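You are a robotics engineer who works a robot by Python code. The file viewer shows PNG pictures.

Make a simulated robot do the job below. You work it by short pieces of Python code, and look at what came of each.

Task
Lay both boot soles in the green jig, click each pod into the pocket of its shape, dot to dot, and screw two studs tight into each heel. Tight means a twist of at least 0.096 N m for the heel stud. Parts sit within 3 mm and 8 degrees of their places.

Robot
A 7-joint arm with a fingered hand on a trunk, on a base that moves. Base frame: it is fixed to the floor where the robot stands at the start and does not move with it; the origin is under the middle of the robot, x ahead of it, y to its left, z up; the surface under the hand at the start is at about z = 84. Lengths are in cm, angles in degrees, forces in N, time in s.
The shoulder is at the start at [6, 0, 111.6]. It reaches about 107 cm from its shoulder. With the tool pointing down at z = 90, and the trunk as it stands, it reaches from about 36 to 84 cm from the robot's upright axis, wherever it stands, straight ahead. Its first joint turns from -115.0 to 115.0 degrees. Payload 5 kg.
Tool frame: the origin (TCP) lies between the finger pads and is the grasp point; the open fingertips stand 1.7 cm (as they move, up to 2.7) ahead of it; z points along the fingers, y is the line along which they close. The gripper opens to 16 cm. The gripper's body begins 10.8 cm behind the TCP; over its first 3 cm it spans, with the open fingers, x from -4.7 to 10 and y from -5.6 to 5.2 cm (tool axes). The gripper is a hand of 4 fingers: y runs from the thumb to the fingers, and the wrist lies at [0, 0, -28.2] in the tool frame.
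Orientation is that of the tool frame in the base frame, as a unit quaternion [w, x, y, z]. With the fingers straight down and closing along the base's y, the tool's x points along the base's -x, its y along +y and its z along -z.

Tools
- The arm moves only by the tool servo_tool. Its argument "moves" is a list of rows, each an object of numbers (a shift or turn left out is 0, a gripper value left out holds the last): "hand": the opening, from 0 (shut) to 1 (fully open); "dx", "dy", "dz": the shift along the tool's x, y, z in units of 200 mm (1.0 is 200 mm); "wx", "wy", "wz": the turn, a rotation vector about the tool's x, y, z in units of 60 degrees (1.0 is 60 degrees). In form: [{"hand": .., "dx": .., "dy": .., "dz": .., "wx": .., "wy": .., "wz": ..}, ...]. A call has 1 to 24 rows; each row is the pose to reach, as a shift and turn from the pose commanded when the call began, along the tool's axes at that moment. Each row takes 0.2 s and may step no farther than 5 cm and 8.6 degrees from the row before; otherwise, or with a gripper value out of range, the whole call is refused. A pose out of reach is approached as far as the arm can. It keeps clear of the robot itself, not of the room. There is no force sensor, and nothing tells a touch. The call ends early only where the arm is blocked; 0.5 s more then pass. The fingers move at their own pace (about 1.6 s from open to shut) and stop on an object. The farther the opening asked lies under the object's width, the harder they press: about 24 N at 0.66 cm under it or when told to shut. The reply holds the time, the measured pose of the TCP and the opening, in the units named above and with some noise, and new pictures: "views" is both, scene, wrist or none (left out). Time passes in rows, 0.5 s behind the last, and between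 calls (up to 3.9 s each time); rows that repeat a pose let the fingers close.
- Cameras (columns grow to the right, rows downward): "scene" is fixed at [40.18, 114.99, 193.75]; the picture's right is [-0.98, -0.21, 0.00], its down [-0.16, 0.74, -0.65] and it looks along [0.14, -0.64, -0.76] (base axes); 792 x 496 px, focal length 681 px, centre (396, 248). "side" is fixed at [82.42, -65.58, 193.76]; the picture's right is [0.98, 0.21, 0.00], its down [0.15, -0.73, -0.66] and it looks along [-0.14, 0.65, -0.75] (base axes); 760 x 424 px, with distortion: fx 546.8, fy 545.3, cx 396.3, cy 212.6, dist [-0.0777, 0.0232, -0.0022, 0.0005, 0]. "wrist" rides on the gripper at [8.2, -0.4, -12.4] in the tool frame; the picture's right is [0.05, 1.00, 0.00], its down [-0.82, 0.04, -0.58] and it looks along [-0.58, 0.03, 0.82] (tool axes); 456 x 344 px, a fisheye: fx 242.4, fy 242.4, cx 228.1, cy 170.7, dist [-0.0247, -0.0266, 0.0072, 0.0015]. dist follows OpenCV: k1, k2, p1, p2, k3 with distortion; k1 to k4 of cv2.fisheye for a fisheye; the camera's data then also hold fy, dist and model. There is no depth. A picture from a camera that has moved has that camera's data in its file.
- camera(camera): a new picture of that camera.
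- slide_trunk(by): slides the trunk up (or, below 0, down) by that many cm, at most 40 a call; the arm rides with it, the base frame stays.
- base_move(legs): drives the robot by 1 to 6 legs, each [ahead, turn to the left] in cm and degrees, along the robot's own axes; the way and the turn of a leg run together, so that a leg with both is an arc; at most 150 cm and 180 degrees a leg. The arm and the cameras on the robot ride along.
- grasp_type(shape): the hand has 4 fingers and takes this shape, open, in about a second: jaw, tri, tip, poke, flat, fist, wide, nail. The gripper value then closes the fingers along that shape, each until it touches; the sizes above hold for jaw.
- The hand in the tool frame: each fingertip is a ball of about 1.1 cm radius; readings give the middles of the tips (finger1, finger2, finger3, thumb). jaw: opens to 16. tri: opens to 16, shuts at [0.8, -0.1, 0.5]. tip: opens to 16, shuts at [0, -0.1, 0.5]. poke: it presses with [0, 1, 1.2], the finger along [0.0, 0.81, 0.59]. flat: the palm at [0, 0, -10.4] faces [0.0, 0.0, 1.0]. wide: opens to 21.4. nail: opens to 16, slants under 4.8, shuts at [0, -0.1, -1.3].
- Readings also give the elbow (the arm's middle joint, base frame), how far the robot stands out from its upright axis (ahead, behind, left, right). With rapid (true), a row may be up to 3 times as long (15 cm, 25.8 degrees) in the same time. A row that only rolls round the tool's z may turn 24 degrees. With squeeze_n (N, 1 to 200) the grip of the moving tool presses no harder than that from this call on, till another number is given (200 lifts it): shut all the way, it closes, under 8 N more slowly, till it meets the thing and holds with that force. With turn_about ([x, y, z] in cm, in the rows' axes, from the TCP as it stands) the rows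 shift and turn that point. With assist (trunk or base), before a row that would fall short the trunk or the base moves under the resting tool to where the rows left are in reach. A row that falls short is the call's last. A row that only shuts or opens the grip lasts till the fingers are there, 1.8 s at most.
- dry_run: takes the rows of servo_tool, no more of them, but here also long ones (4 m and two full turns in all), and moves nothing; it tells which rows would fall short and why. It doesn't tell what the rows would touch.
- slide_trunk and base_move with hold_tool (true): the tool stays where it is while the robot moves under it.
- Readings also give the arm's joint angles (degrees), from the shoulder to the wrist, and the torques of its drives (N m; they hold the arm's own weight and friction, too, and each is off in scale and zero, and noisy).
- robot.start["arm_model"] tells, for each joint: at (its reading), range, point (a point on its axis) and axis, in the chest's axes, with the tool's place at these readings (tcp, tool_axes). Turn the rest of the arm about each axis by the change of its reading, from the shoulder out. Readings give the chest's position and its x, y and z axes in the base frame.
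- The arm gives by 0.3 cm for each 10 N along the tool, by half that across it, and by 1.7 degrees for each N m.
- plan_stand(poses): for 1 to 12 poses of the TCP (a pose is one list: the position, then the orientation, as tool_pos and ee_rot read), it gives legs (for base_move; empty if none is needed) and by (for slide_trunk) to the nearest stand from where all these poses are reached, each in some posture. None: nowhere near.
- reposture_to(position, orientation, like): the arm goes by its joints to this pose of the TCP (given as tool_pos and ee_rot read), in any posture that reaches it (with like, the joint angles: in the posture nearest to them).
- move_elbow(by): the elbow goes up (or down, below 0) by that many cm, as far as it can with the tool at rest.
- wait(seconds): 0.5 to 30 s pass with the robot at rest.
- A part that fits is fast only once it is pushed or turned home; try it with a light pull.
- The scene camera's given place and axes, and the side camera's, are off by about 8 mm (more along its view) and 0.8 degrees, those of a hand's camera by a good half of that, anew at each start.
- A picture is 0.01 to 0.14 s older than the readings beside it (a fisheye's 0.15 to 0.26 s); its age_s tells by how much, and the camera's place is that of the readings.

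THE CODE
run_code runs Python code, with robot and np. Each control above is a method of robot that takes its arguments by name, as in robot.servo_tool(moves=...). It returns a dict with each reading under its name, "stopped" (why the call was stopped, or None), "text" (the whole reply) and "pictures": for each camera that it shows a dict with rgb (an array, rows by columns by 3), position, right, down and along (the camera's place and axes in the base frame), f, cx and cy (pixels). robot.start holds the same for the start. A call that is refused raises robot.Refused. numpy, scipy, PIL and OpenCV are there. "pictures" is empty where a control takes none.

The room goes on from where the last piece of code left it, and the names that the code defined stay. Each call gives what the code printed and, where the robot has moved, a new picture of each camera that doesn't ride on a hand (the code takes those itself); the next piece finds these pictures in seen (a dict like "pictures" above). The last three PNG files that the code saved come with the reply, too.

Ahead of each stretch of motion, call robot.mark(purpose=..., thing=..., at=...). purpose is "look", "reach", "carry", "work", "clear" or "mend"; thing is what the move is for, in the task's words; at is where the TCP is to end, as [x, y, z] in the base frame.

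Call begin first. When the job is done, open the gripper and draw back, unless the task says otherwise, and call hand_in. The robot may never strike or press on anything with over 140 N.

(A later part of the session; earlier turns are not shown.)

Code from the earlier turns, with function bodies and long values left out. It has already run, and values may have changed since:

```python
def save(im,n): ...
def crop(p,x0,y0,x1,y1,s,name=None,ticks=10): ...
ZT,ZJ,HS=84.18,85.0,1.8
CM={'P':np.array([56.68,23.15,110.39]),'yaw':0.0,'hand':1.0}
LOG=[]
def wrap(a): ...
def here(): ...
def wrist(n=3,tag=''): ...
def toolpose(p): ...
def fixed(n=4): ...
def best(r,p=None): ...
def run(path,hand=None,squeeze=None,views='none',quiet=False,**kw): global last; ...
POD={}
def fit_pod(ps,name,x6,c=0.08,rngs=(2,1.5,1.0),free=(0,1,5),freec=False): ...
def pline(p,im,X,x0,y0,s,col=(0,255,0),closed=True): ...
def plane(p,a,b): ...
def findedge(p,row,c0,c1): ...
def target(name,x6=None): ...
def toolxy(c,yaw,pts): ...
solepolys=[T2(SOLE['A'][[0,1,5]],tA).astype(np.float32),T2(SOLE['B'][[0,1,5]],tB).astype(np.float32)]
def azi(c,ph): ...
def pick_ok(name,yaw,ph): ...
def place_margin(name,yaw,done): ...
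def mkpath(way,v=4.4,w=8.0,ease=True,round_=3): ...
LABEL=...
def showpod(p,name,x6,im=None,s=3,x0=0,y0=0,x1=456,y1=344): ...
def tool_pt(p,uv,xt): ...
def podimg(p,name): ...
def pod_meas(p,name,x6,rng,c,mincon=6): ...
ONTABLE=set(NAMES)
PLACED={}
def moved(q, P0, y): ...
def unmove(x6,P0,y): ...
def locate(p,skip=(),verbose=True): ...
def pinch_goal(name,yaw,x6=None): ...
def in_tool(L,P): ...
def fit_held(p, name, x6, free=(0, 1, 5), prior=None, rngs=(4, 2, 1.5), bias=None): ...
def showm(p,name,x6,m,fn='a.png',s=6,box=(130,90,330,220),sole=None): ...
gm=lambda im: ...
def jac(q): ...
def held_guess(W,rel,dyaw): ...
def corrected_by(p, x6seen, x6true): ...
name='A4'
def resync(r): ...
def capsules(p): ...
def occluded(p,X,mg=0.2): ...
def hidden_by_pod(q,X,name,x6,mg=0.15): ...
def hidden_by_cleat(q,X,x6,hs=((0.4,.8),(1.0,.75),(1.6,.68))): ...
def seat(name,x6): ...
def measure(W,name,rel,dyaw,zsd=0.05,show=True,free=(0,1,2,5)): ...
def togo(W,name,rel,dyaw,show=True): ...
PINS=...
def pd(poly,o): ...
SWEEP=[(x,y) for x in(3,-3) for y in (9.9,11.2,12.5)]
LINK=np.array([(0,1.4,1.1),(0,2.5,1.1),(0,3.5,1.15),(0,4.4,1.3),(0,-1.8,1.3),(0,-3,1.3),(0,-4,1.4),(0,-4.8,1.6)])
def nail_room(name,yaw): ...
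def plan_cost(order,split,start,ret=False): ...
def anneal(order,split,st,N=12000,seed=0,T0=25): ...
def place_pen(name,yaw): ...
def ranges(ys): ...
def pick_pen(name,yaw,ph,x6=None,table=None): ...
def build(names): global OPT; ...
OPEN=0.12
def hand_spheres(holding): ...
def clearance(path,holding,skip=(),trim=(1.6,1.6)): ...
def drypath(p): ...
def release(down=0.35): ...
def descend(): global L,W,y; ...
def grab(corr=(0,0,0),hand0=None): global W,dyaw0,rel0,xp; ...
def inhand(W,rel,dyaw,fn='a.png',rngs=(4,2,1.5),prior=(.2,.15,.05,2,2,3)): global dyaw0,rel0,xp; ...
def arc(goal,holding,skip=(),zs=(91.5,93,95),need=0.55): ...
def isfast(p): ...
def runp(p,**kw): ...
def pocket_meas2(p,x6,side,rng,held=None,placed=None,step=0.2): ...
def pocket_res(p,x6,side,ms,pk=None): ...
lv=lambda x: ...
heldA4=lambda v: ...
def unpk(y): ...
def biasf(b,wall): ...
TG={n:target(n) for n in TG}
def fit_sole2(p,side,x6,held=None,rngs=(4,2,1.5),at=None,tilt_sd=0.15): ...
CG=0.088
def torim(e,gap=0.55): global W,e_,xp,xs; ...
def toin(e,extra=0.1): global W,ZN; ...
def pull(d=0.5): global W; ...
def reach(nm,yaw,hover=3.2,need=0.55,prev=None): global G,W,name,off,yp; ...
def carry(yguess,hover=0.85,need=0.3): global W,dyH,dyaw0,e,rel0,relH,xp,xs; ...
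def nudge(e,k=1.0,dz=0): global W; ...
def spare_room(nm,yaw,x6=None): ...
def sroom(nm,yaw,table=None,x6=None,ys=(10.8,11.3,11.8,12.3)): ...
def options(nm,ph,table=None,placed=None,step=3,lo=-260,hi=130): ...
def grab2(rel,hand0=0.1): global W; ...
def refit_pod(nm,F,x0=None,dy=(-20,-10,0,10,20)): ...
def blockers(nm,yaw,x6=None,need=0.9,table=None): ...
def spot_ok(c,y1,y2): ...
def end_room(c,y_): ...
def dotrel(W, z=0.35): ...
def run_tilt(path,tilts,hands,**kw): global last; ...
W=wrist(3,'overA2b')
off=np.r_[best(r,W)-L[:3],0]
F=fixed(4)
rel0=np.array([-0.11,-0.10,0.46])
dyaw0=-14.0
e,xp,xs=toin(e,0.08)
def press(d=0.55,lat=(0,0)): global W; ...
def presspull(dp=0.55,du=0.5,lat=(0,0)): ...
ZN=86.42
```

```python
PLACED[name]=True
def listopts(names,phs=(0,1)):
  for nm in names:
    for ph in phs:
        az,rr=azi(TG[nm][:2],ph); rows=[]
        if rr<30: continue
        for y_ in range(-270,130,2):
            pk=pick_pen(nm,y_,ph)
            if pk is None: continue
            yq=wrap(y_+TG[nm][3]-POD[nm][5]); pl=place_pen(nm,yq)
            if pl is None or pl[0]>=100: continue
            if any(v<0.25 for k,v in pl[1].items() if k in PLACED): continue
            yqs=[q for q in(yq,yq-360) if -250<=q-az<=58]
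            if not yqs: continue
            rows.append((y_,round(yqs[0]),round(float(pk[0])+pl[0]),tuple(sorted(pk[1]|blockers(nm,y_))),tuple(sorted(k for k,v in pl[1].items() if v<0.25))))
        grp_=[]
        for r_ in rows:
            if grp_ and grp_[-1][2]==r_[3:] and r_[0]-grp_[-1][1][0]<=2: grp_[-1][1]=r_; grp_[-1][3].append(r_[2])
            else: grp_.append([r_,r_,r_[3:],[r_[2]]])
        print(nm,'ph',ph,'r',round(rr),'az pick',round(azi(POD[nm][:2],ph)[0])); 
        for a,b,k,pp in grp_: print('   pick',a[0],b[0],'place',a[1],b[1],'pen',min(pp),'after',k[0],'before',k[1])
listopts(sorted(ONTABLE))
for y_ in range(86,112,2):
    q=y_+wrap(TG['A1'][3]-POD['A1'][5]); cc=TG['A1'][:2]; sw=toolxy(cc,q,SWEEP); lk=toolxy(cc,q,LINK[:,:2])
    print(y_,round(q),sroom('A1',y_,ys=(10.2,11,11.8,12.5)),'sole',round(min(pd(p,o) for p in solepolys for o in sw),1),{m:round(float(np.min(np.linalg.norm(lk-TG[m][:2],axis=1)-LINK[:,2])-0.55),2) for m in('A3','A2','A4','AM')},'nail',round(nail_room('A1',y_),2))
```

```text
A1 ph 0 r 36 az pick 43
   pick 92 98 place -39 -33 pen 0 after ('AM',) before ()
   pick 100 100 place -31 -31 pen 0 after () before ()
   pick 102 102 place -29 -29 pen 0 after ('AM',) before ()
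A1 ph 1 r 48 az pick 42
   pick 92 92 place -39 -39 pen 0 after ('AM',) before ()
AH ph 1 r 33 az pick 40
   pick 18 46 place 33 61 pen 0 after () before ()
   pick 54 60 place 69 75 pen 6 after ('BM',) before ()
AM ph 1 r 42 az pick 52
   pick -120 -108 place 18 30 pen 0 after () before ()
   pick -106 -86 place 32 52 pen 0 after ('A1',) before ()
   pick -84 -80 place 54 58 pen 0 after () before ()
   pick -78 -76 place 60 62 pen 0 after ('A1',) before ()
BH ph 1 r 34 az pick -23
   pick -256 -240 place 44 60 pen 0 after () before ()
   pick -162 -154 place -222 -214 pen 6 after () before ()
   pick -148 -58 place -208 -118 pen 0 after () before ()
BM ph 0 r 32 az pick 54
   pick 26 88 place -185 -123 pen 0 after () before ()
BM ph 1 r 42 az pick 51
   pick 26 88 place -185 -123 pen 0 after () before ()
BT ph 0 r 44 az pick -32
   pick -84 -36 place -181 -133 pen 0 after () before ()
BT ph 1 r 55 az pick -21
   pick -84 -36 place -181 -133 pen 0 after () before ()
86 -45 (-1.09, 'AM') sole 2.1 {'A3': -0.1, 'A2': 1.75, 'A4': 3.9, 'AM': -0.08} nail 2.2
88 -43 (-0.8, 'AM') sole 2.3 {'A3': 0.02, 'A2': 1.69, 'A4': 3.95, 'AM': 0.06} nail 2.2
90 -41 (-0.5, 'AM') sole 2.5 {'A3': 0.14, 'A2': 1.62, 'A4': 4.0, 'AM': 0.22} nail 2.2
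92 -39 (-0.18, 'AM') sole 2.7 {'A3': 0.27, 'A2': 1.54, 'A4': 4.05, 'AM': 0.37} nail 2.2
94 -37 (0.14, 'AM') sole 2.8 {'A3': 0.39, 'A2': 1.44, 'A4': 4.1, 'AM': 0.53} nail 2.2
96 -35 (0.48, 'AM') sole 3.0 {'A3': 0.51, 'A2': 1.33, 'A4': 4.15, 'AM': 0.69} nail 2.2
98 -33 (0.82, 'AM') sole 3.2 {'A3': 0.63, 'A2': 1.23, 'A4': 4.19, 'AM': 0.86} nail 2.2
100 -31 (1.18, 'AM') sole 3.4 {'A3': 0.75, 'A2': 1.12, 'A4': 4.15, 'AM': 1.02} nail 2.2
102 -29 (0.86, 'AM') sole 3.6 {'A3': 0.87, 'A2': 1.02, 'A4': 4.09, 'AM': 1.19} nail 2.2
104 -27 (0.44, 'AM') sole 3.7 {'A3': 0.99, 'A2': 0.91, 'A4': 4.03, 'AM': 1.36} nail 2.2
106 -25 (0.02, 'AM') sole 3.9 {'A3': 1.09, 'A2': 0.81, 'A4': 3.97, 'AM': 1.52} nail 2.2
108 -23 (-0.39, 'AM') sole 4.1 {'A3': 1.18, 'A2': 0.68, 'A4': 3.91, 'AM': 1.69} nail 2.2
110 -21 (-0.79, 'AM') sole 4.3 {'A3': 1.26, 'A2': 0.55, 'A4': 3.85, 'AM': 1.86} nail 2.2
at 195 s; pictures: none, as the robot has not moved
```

```python
release(0.35); reach('A1',100)
```

```text
path rows 13 clearance (2.34, 'A4', [56.8, 27.7, 86.6, 30.2])
t 198.9 cmd [56.86 48.48 87.4 ] 100.0 meas-cmd [ 0.   -0.09 -0.23] -0.18 tilt [ 0.01 -0.16] grip 1.97 J [0.7, 25.1, 8.8, 119.2, -17.3, 42.1, -152.1] 
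locate [('AH', 20), ('AM', 78), ('BM', 126), ('A1', 110)] [ 0.11 -0.16  0.07  0.08 -0.23  0.05 -0.17 -0.12] sd [0.02 0.02 0.03]
off [-0.04  0.07 -0.11  0.  ] goal-L [ 0.02  0.11 -3.22  0.16]
at 199 s; pictures: scene, side, b.png
```

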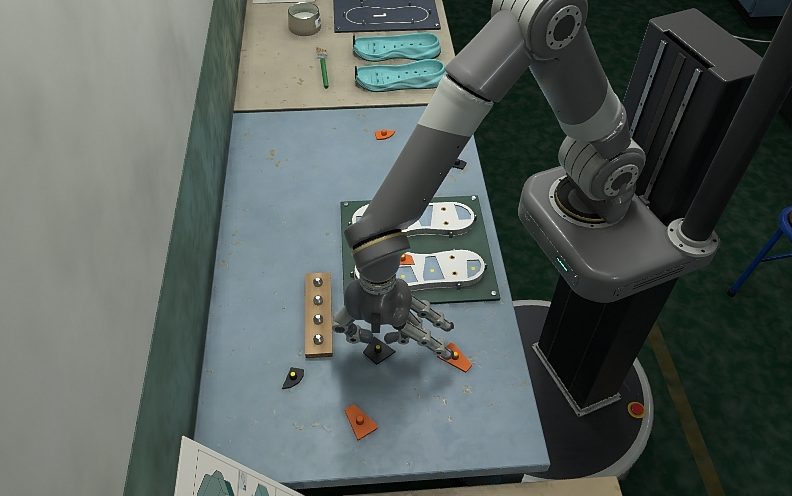

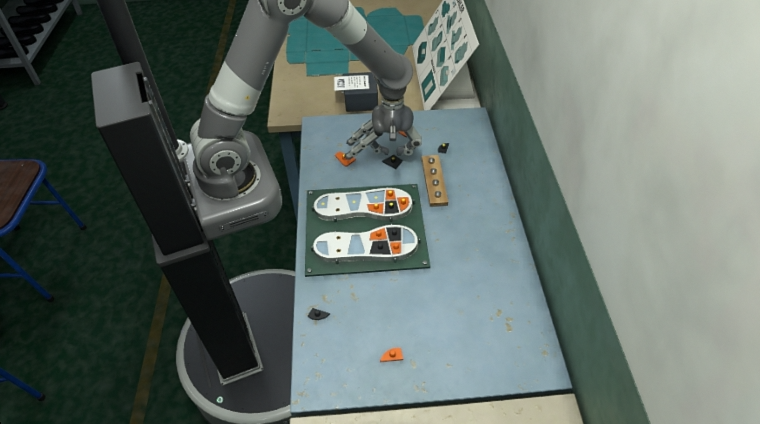

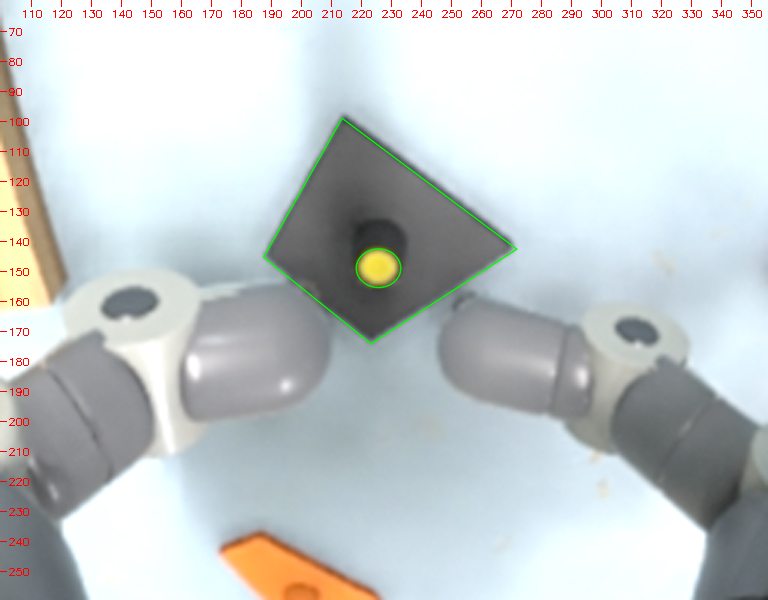

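```python
off[2]=-0.02; rel=descend(); print(dotrel(W,rel[2]))
```

```text
t 200.3 cmd [56.82 48.56 84.18] 100.0 meas-cmd [-0.02  0.05 -0.05] -0.18 tilt [ 0. -0.] grip 2.03 J [0.1, 28.8, 8.4, 119.4, -17.4, 37.4, -149.4] 
locate [('AH', 23), ('AM', 21), ('BM', 121), ('A1', 74)] [-0.01 -0.23 -0.27  0.01 -0.15  0.1  -0.28 -0.12] sd [0.01 0.02 0.02]
pod in tool [ 0.08 -0.17  0.25] tips [0.03, 2.07, -1.24] [0.05, -2.17, -1.36] J2 -21.79
(array([ 0.16, -0.2 ,  0.25]), array([224.66, 174.79]))
at 200 s; pictures: scene, side, a.png
```

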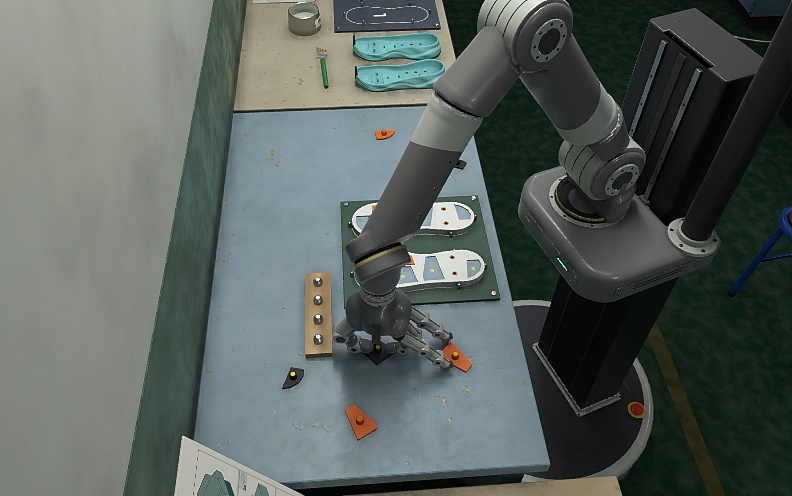

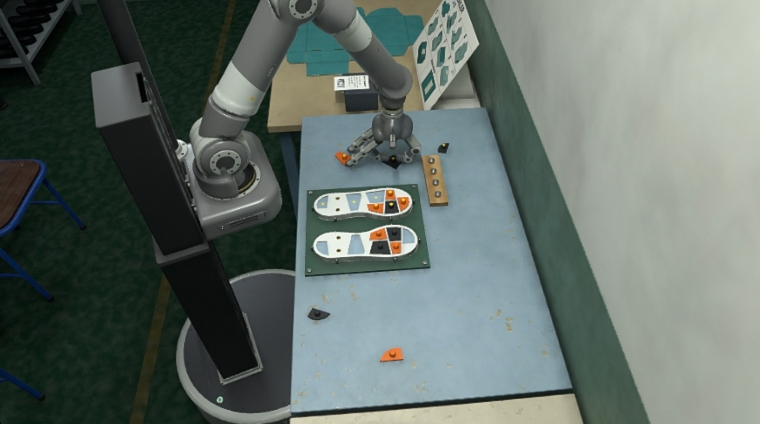

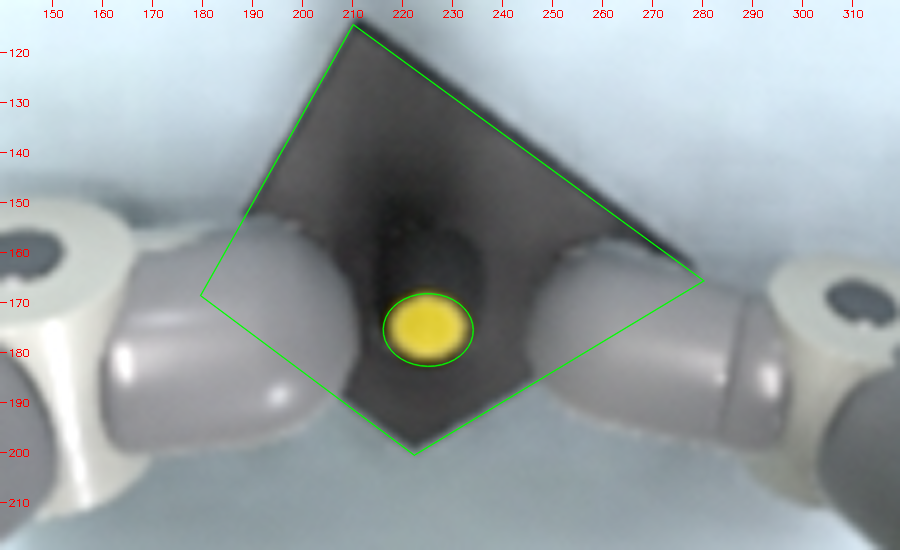

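```python
grab2(np.array([0.05,-0.16,0.30]))
```

```text
t 202.4 cmd [56.86 48.51 86.82] 100.0 meas-cmd [-0.07  0.03  0.  ] -0.18 tilt [ 0. -0.] grip 0.92 J [0.9, 25.7, 9.2, 119.3, -17.7, 41.3, -151.1] 
[[2.95, 10.0, 0.17], [-0.04, 1.42, -1.21], [-3.0, 10.03, 0.25], [0.03, -1.62, -1.46]]
  free fit [-0.05 -0.06  0.42] [ 0.9 -0.4 -1. ] 0.07 [0.02, 0.1, 0.17, 2.28, 1.75, 0.53]
  in hand [-0.07 -0.07  0.45] 46.82 {'n': 67, 'edges': [21, 2, 8, 36], 'res': 0.08, 'b': -0.0, 'sd': [0.01, 0.03, 0.05, 0.36]} grip 0.92
at 202 s; pictures: scene, side, a.png
```

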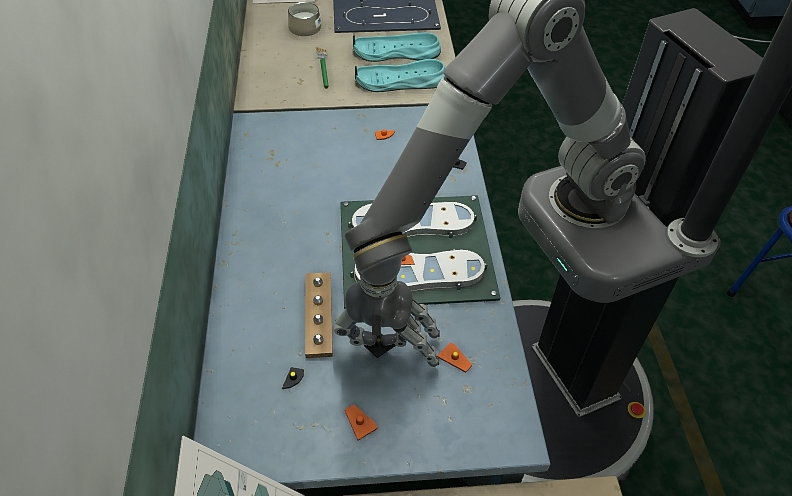

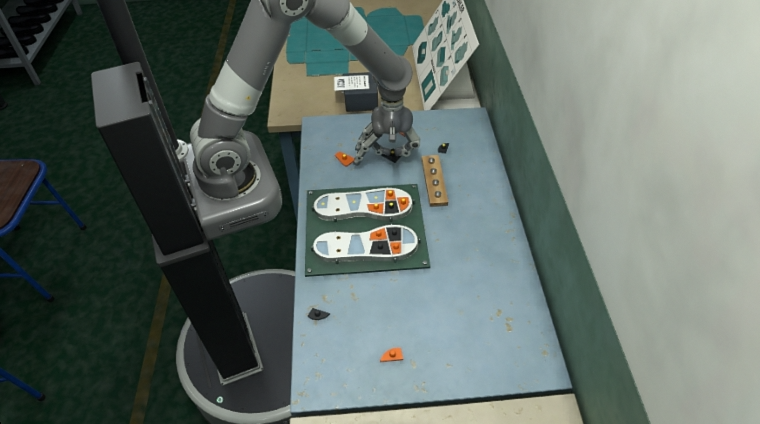

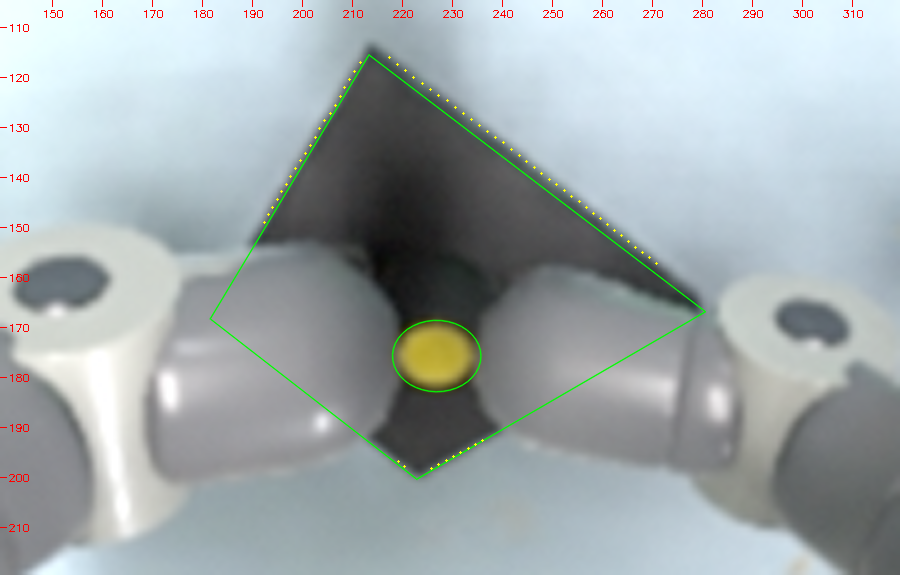

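```python
carry(-30,hover=0.95); print(last['fingertips'])
```

```text
place yaw -29.9 (0, {})
path rows 21 clearance (1.12, 'A3', [55.9, 31.9, 87.5, -29.9])
t 206.9 cmd [55.94 31.92 87.48] -29.9 meas-cmd [-0.1   0.02 -0.02] 0.24 tilt [ 0.19 -0.17] grip 0.88 J [-4.2, 15.0, -16.6, 136.7, -0.4, 33.7, -52.0] 
  free fit [-0.1  -0.06  0.49] [-1.8  0.9 -0.2] 0.21 [0.1, 0.09, 0.21, 4.59, 3.58, 0.94]
  in hand [-0.09 -0.06  0.44] 46.76 {'n': 28, 'edges': [21, 2, 5], 'res': 0.21, 'b': -0.05, 'sd': [0.03, 0.04, 0.04, 0.42]} grip 0.88
  change [-0.02  0.02 -0.  ] -0.06
sole {'n': 303, 'res': 0.13, 'b': 0.05} TO GO [-0.08 -0.08 -1.03 -0.7 ] (tool x,y [ 0.03 -0.11] ) track [-0.09 -0.06 -0.02] J2,J4 -18.44 -6.85
[[2.95, 10.0, 0.17], [-0.04, 1.42, -1.21], [-3.0, 10.03, 0.25], [0.03, -1.62, -1.46]]
at 207 s; pictures: scene, side, b.png, a.png
```

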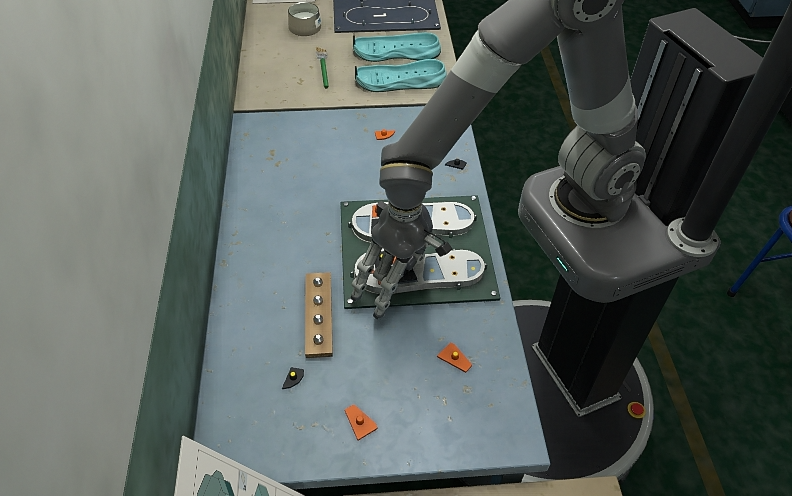

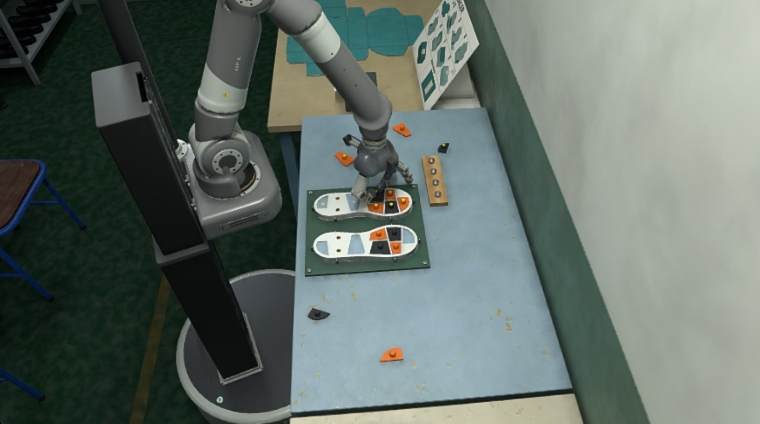

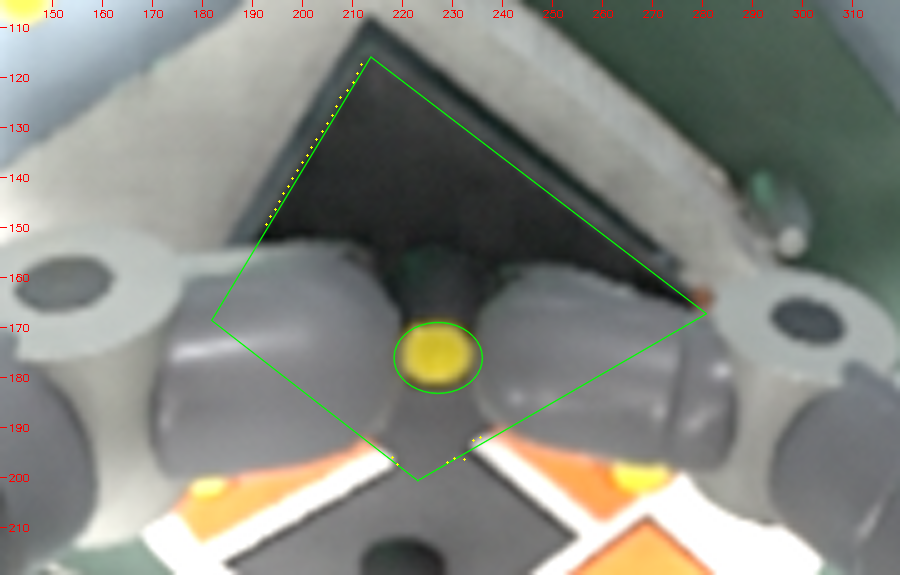

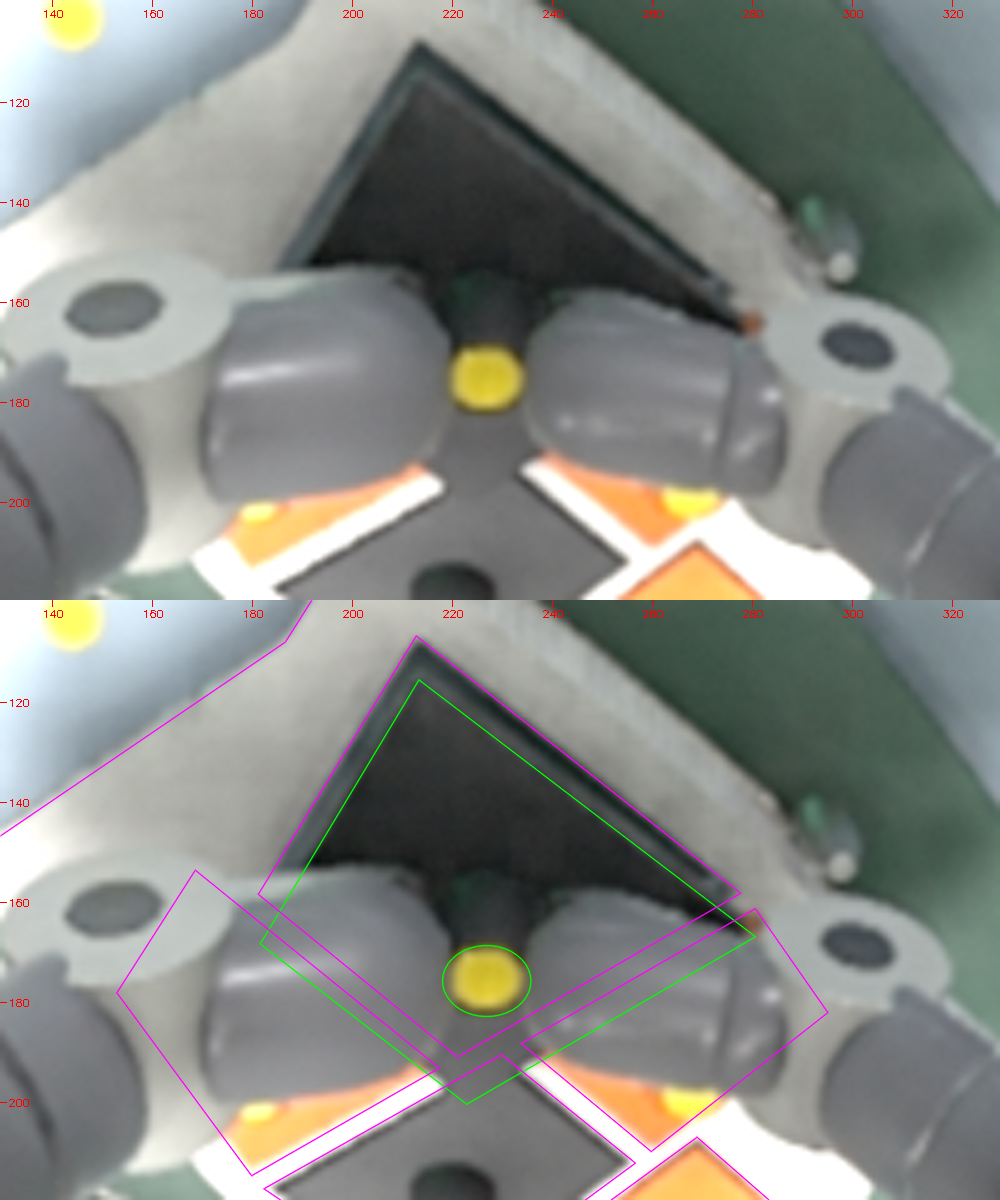

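```python
e,xp,xs=torim(e,gap=0.64)
```

```text
t 207.6 cmd [55.85 31.84 87.09] -30.6 meas-cmd [-0.   -0.17 -0.11] -0.0 tilt [ 0.08 -0.14] grip 0.88 J [-4.0, 15.5, -16.6, 136.9, 0.4, 32.9, -51.3] 
sole {'n': 303, 'res': 0.12, 'b': 0.06} TO GO [-0.03  0.   -0.62  0.22] (tool x,y [ 0.02 -0.01] ) track [-0.02 -0.14 -0.08] J2,J4 -17.88 -6.67
at 208 s; pictures: scene, side, a.png
```

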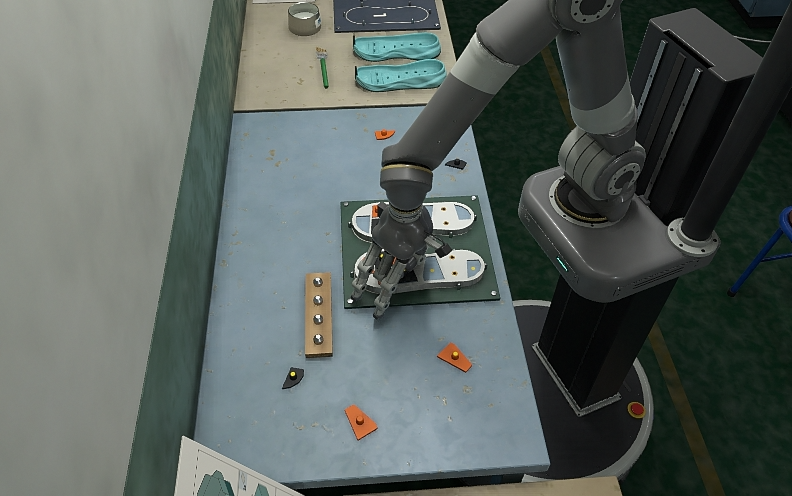

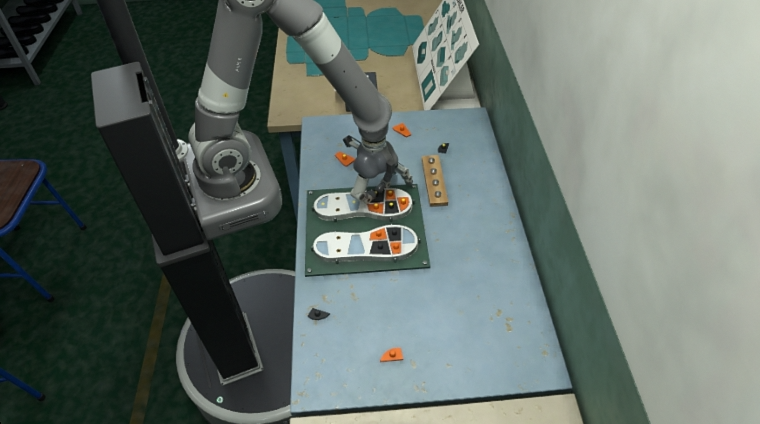

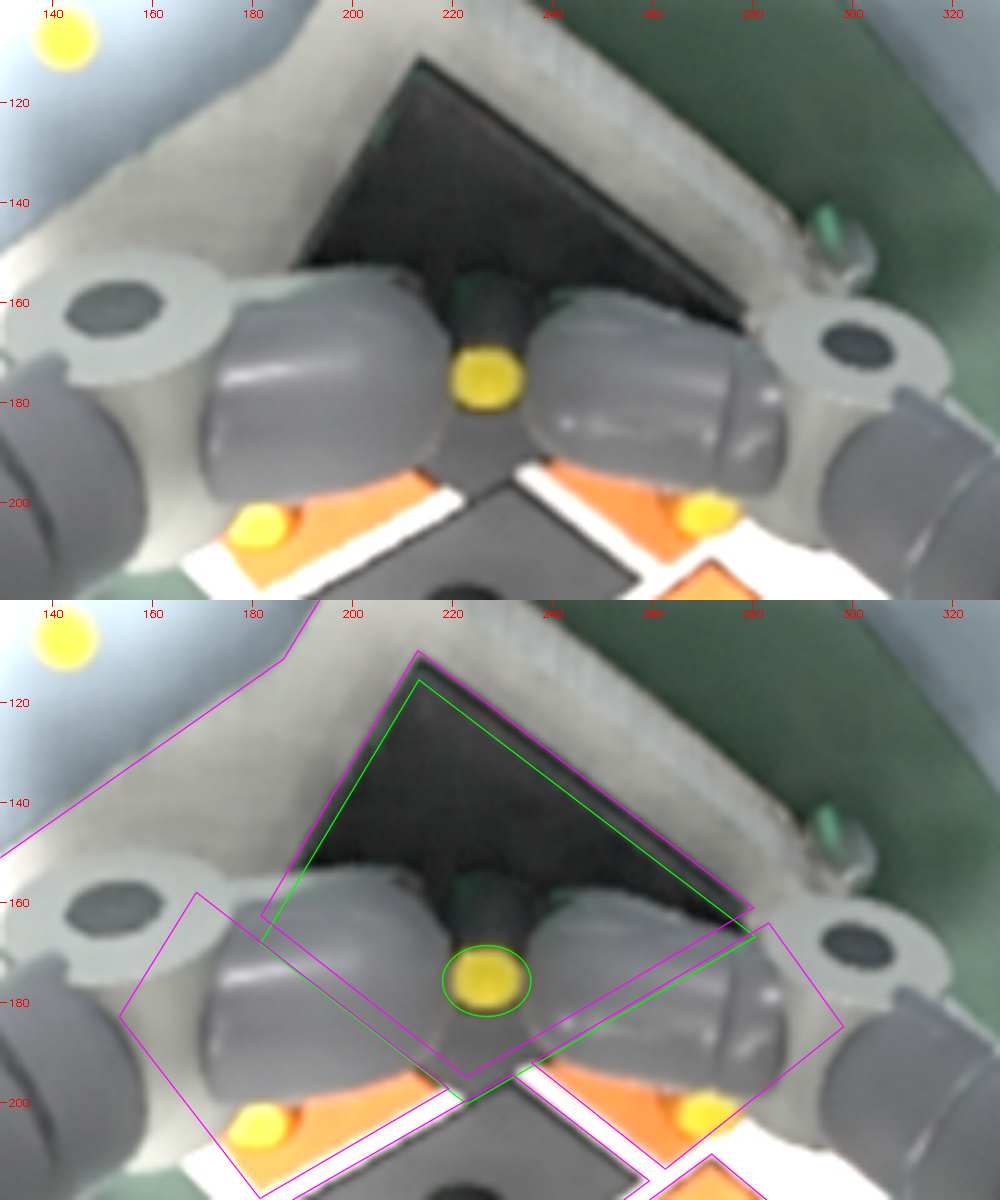

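```python
e,xp,xs=toin(e,0.1)
if e[2]>-0.25 and np.linalg.norm(e[:2])<0.15:
    ZN=86.42; presspull(0.58,0.52,tuple(e[:2]*0.5))
```

```text
t 208.5 cmd [55.83 31.85 86.38] -30.4 meas-cmd [-0.01  0.02  0.19] -0.16 tilt [ 0.22 -0.06] grip 0.94 J [-3.8, 16.4, -16.3, 136.9, 1.2, 31.9, -51.5] 
sole {'n': 292, 'res': 0.15, 'b': 0.06} TO GO [-0.06 -0.04 -0.03  0.22] (tool x,y [ 0.03 -0.07] ) track [-0.04 -0.05  0.16] J2,J4 -17.17 -6.2
t 209.1 cmd [55.8  31.82 85.84] -30.4 meas-cmd [ 0.06 -0.12  0.47] -0.19 tilt [ 0.19 -0.17] grip 1.2 J [-3.6, 16.7, -16.2, 136.9, 1.4, 31.6, -51.5] 
sole {'n': 318, 'res': 0.17, 'b': 0.07} TO GO [-0.06  0.01  0.16  0.25] (tool x,y [ 0.06 -0.03] ) track [ 0.06 -0.15  0.5 ] J2,J4 -12.06 -4.35
t 210.2 cmd [55.8  31.82 86.94] -30.4 meas-cmd [-0.13 -0.01  0.11] -0.16 tilt [ 0.08 -0.14] grip 0.78 J [-4.0, 15.5, -16.5, 136.9, 0.2, 32.9, -51.1] 
sole {'n': 280, 'res': 0.14, 'b': 0.06} TO GO [ 0.01 -0.02 -0.44  0.2 ] (tool x,y [-0.02 -0.01] ) track [-0.03 -0.06  0.08] J2,J4 -18.14 -6.8
sole at pocket moved by [-0.02 -0.01 -0.02]
at 210 s; pictures: scene, side, a.png
```

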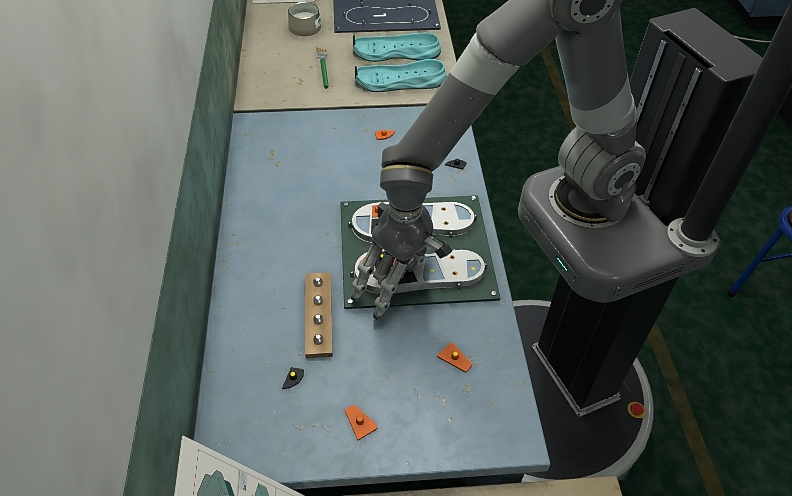

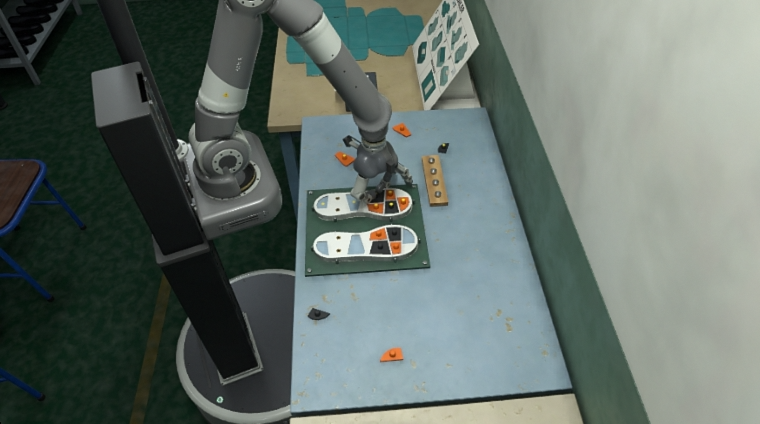

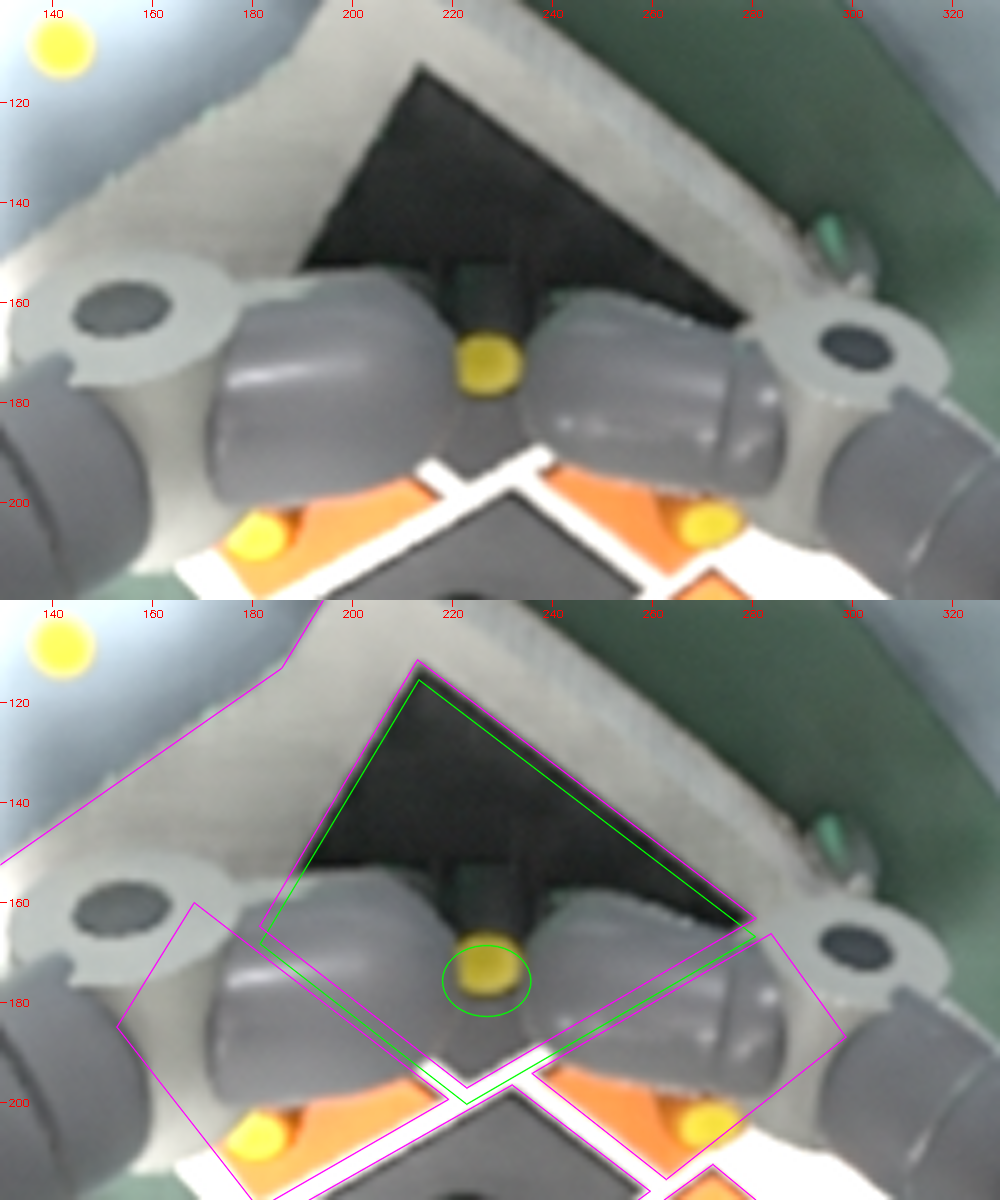

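```python
PLACED[name]=True
def margins(nm,ys,ph=1):
    for y_ in ys:
        q=y_+wrap(TG[nm][3]-POD[nm][5]); cc=TG[nm][:2]; sw=toolxy(cc,q,SWEEP); lk=toolxy(cc,q,LINK[:,:2])
        mg={m:round(float(min(np.min(np.linalg.norm(lk-TG[m][:2],axis=1)-LINK[:,2])-0.55,np.min(np.linalg.norm(sw-TG[m][:2],axis=1))-1.8)),2) for m in TG if m!=nm}
        print(nm,y_,round(q),pick_pen(nm,y_,ph),sroom(nm,y_,ys=(10.2,11,11.8,12.5)),'sole',round(min(pd(p,o) for p in solepolys for o in sw),1),'pins',np.min(np.linalg.norm(PINS[None]-sw[:,None],axis=2)).round(1),{k:v for k,v in mg.items() if v<2},'nail',round(nail_room(nm,y_),2))
margins('AM',range(-120,-74,8)); margins('AH',range(18,48,7)); margins('BM',range(26,90,12)); margins('BH',range(-148,-56,15)); margins('BT',range(-84,-35,12))
```

```text
AM -120 18 (0, set()) (9, None) sole 6.4 pins 6.5 {} nail 2.2
AM -112 26 (0, set()) (9, None) sole 5.9 pins 5.7 {} nail 2.2
AM -104 34 (0, set()) (9, None) sole 5.2 pins 4.9 {} nail 2.2
AM -96 42 (0, set()) (9, None) sole 4.4 pins 4.3 {'A2': 1.87} nail 2.2
AM -88 50 (0, set()) (9, None) sole 3.5 pins 3.9 {'A2': 1.21} nail 2.2
AM -80 58 (0, set()) (9, None) sole 2.6 pins 3.8 {'A2': 0.59} nail 2.2
AH 18 33 (0, set()) (6.51, 'BM') sole 7.2 pins 7.2 {} nail 1.8
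AH 25 40 (1.249999999999979, set()) (5.21, 'BM') sole 7.4 pins 7.7 {} nail 1.65
AH 32 47 (3.7499999999999813, set()) (3.93, 'BM') sole 7.6 pins 8.3 {} nail 1.55
AH 39 54 (4.999999999999982, set()) (2.58, 'BM') sole 7.8 pins 8.8 {} nail 1.5
AH 46 61 (6.249999999999983, set()) (1.1, 'BM') sole 7.9 pins 8.6 {} nail 1.45
BM 26 175 (0, set()) (9, None) sole 4.8 pins 4.5 {} nail 2.2
BM 38 187 (0, set()) (9, None) sole 5.9 pins 5.6 {} nail 2.2
BM 50 199 (0, set()) (9, None) sole 6.1 pins 6.9 {} nail 2.2
BM 62 211 (0, set()) (9, None) sole 4.9 pins 5.7 {} nail 2.2
BM 74 223 (0, set()) (9, None) sole 3.5 pins 3.6 {} nail 2.2
BM 86 235 (0, set()) (9, None) sole 1.8 pins 1.5 {} nail 2.2
BH -148 -208 (6.249999999999983, set()) (9, None) sole 7.9 pins 8.5 {} nail 1.45
BH -133 -193 (3.7499999999999813, set()) (9, None) sole 7.6 pins 8.2 {} nail 1.55
BH -118 -178 (0, set()) (9, None) sole 7.1 pins 7.0 {} nail 1.85
BH -103 -163 (0, set()) (9, None) sole 6.5 pins 6.1 {} nail 1.95
BH -88 -148 (0, set()) (9, None) sole 5.4 pins 5.7 {} nail 2.1
BH -73 -133 (0, set()) (9, None) sole 3.7 pins 5.8 {} nail 2.2
BH -58 -118 (0, set()) (9, None) sole 1.4 pins 5.7 {} nail 2.2
BT -84 -181 (0, set()) (9, None) sole 2.7 pins 2.9 {'B3': 0.36} nail 2.15
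BT -72 -169 (0, set()) (9, None) sole 3.7 pins 3.3 {'B3': 1.25, 'B4': 1.67} nail 2.15
BT -60 -157 (0, set()) (9, None) sole 4.5 pins 4.6 {'B3': 1.99, 'B4': 1.3} nail 2.15
BT -48 -145 (0, set()) (9, None) sole 5.2 pins 6.1 {'B4': 0.92} nail 2.2
BT -36 -133 (0, set()) (9, None) sole 5.8 pins 7.6 {'B4': 0.35} nail 2.2
at 210 s; pictures: none, as the robot has not moved
```

```python
release(0.2)
prev=name; name='AM'; yp=-110.; G=np.r_[toolxy(POD[name][:2],yp,[(0,0.12)])[0],ZT+0.33,yp]
p,cl=arc(G+[0,0,3.6,0],False,skip=[prev,name]); assert cl[0]>0.4 and drypath(p)
robot.mark(purpose='reach',thing=LABEL[name],at=list(G[:3]))
r=runp(p,hand=OPEN)
r=robot.base_move(legs=[[-12,0]],hold_tool=True); print(r['text'])
last=r; LOG.append((CM['P'].copy(),CM['yaw'],{k:v for k,v in r.items() if k!='pictures'}))
resync(r); print(CM)
```

```text
path rows 14 clearance (0.92, 'A3', [55.8, 31.8, 86.7, -30.4])
t 215.0 cmd [42.84 46.7  87.8 ] -110.0 meas-cmd [ 0.1  -0.01  0.03] -0.04 tilt [-0.03 -0.16] grip 1.92 J [-34.1, 13.9, -14.6, 137.0, -2.1, 34.4, 61.4] 
time: 218.1
tool_pos: [43.01, 46.43, 87.96]
ee_rot: [0.0, 0.819, 0.573, 0.0]
grip_width: 1.92
shape: nail
fingertips: [[3.07, 12.4, -1.5], [0.09, 1.89, -1.23], [-3.06, 12.21, -1.24], [0.0, -2.23, -1.4]]
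joint angles: [-27.2, 25.9, -13.8, 117.4, -1.8, 43.9, 51.8]
joint torques: [0.88, -23.39, -0.34, -8.63, 0.21, 0.1, 0.11]
elbow: [23.39, 27.27, 144.96]
trunk travel left (down, up): [-72.5, 26.5]
robot x, y, heading: [8.82, 6.17, 36.1]
stands out: [62.6, 30.2, 34.5, 34.5]
chest position: [8.48, 6.32, 111.68]
chest axes: [[0.8083, 0.5888, -0.0003], [-0.5888, 0.8083, -0.0001], [0.0002, 0.0003, 1.0]]
sync [ 0.03 -0.19  0.1 ] -0.03 [ 0.12 -0.09] 24
{'P': array([42.87, 46.51, 87.9 ]), 'yaw': -110.03212144750285, 'hand': 0.12, 'R': array([[ 0.34,  0.94,  0.  ],
       [ 0.94, -0.34, -0.  ],
       [-0.  ,  0.  , -1.  ]])}
at 218 s; pictures: scene, side
```

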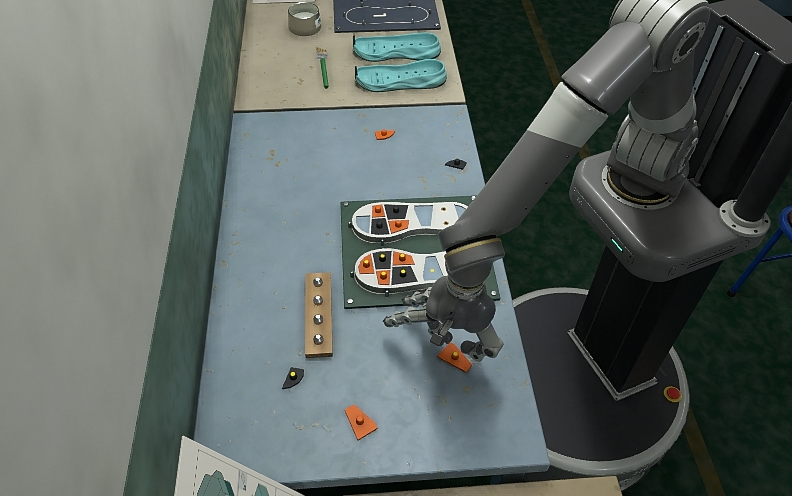

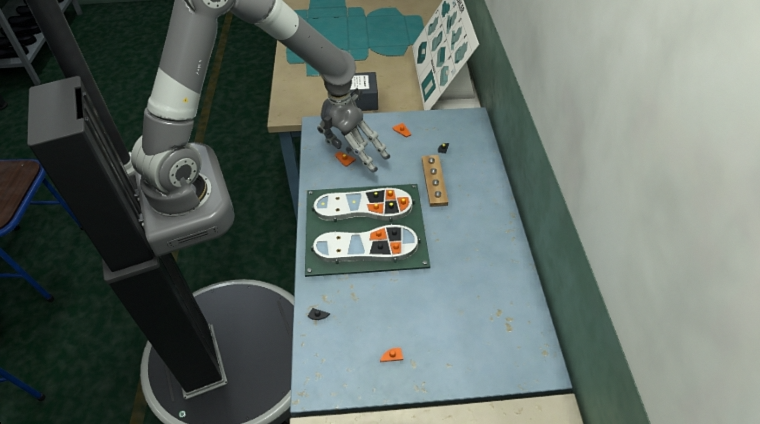

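```python
F=fixed(4); o=fit_pod(list(F),'AM',POD['AM'],c=CG); print((o[0]-POD['AM']).round(2),o[2:])
W=wrist(3,'overAM'); L,y=locate(W); off=np.r_[best(r,W)-L[:3],0]; print('off',off.round(2),'goal-L',(G-L).round(2),'cmd-L',(here()-L).round(2))
save(showpod(W,name,unmove(POD[name],toolpose(W)[0],y),im=crop(gm(W['rgb']),100,60,356,260,3),s=3,x0=100,y0=60),'b.png')
```

```text
[-0.01  0.03  0.    0.    0.   -0.01] (np.float64(0.21), 163)
locate [('AM', 123)] [ 0.05 -0.05 -0.1  -0.02  0.01  0.02  0.27  0.  ] sd [0.03 0.06 0.13]
off [0.03 0.02 0.11 0.  ] goal-L [ 0.03  0.22 -3.64  0.08] cmd-L [0.06 0.02 0.07 0.04]
at 218 s; pictures: b.png
```

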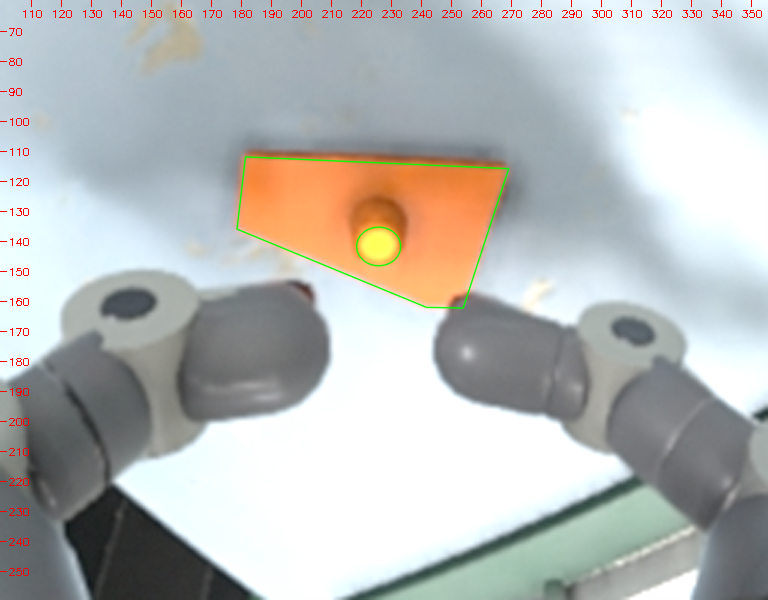

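```python
print(pick_pen('AM',yp,1)); off[2]=0.03; rel=descend(); print(dotrel(W,rel[2]))
```

```text
(0, set())
t 219.8 cmd [42.87 46.72 84.23] -110.0 meas-cmd [ 0.03 -0.1   0.13] -0.04 tilt [0. 0.] grip 1.93 J [-26.2, 30.2, -12.5, 117.5, 1.3, 38.8, 52.0] 
locate [('AM', 74)] [ 0.1  -0.   -0.1  -0.03  0.   -0.03  0.26  0.  ] sd [0.03 0.07 0.11]
pod in tool [-0.08 -0.15  0.37] tips [0.0, 2.0, -1.22] [0.0, -2.23, -1.4] J2 -24.4
(array([-0.  , -0.18,  0.37]), array([225.07, 175.89]))
at 220 s; pictures: scene, side, a.png
```

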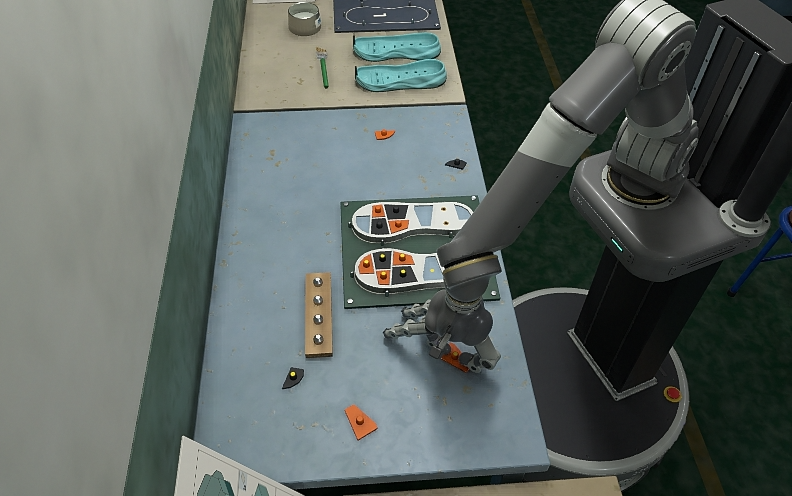

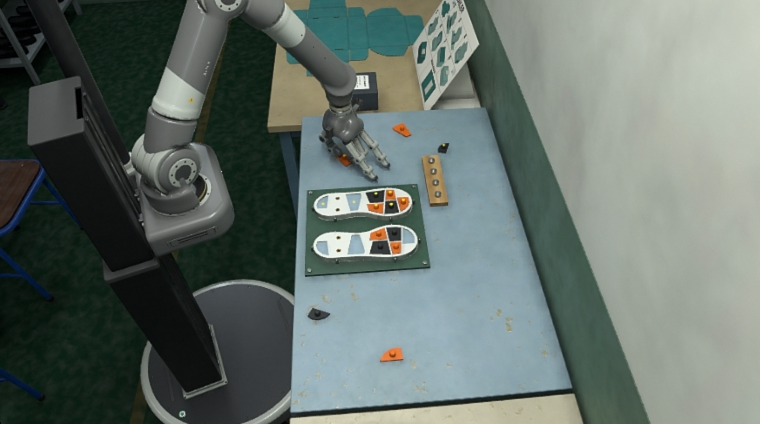

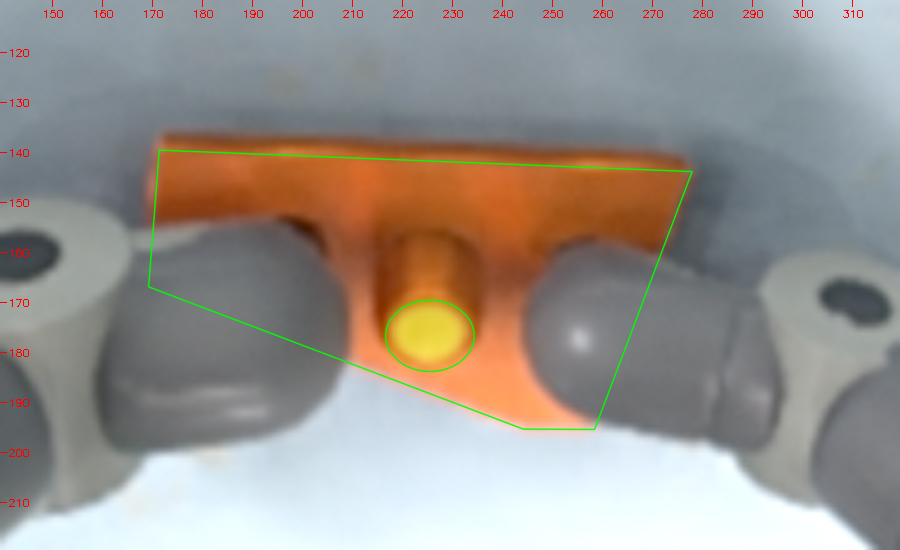

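```python
grab2(np.array([-0.04,-0.16,0.39]))
```

```text
t 221.9 cmd [42.83 46.69 86.78] -110.0 meas-cmd [-0.01 -0.04 -0.08] -0.04 tilt [0. 0.] grip 0.77 J [-26.9, 27.3, -13.5, 117.5, -0.7, 42.1, 51.8] 
[[3.03, 9.89, 0.23], [0.0, 1.39, -1.16], [-3.01, 10.26, 0.09], [-0.03, -1.76, -1.32]]
  free fit [-0.06 -0.1   0.51] [ 0.4  1.4 -1.2] 0.16 [0.03, 0.06, 0.09, 3.31, 1.11, 1.76]
  in hand [-0.03 -0.09  0.45] -12.79 {'n': 66, 'edges': [47, 5, 8, 0, 6], 'res': 0.19, 'b': 0.05, 'sd': [0.02, 0.03, 0.05, 0.32]} grip 0.77
at 222 s; pictures: scene, side, a.png
```

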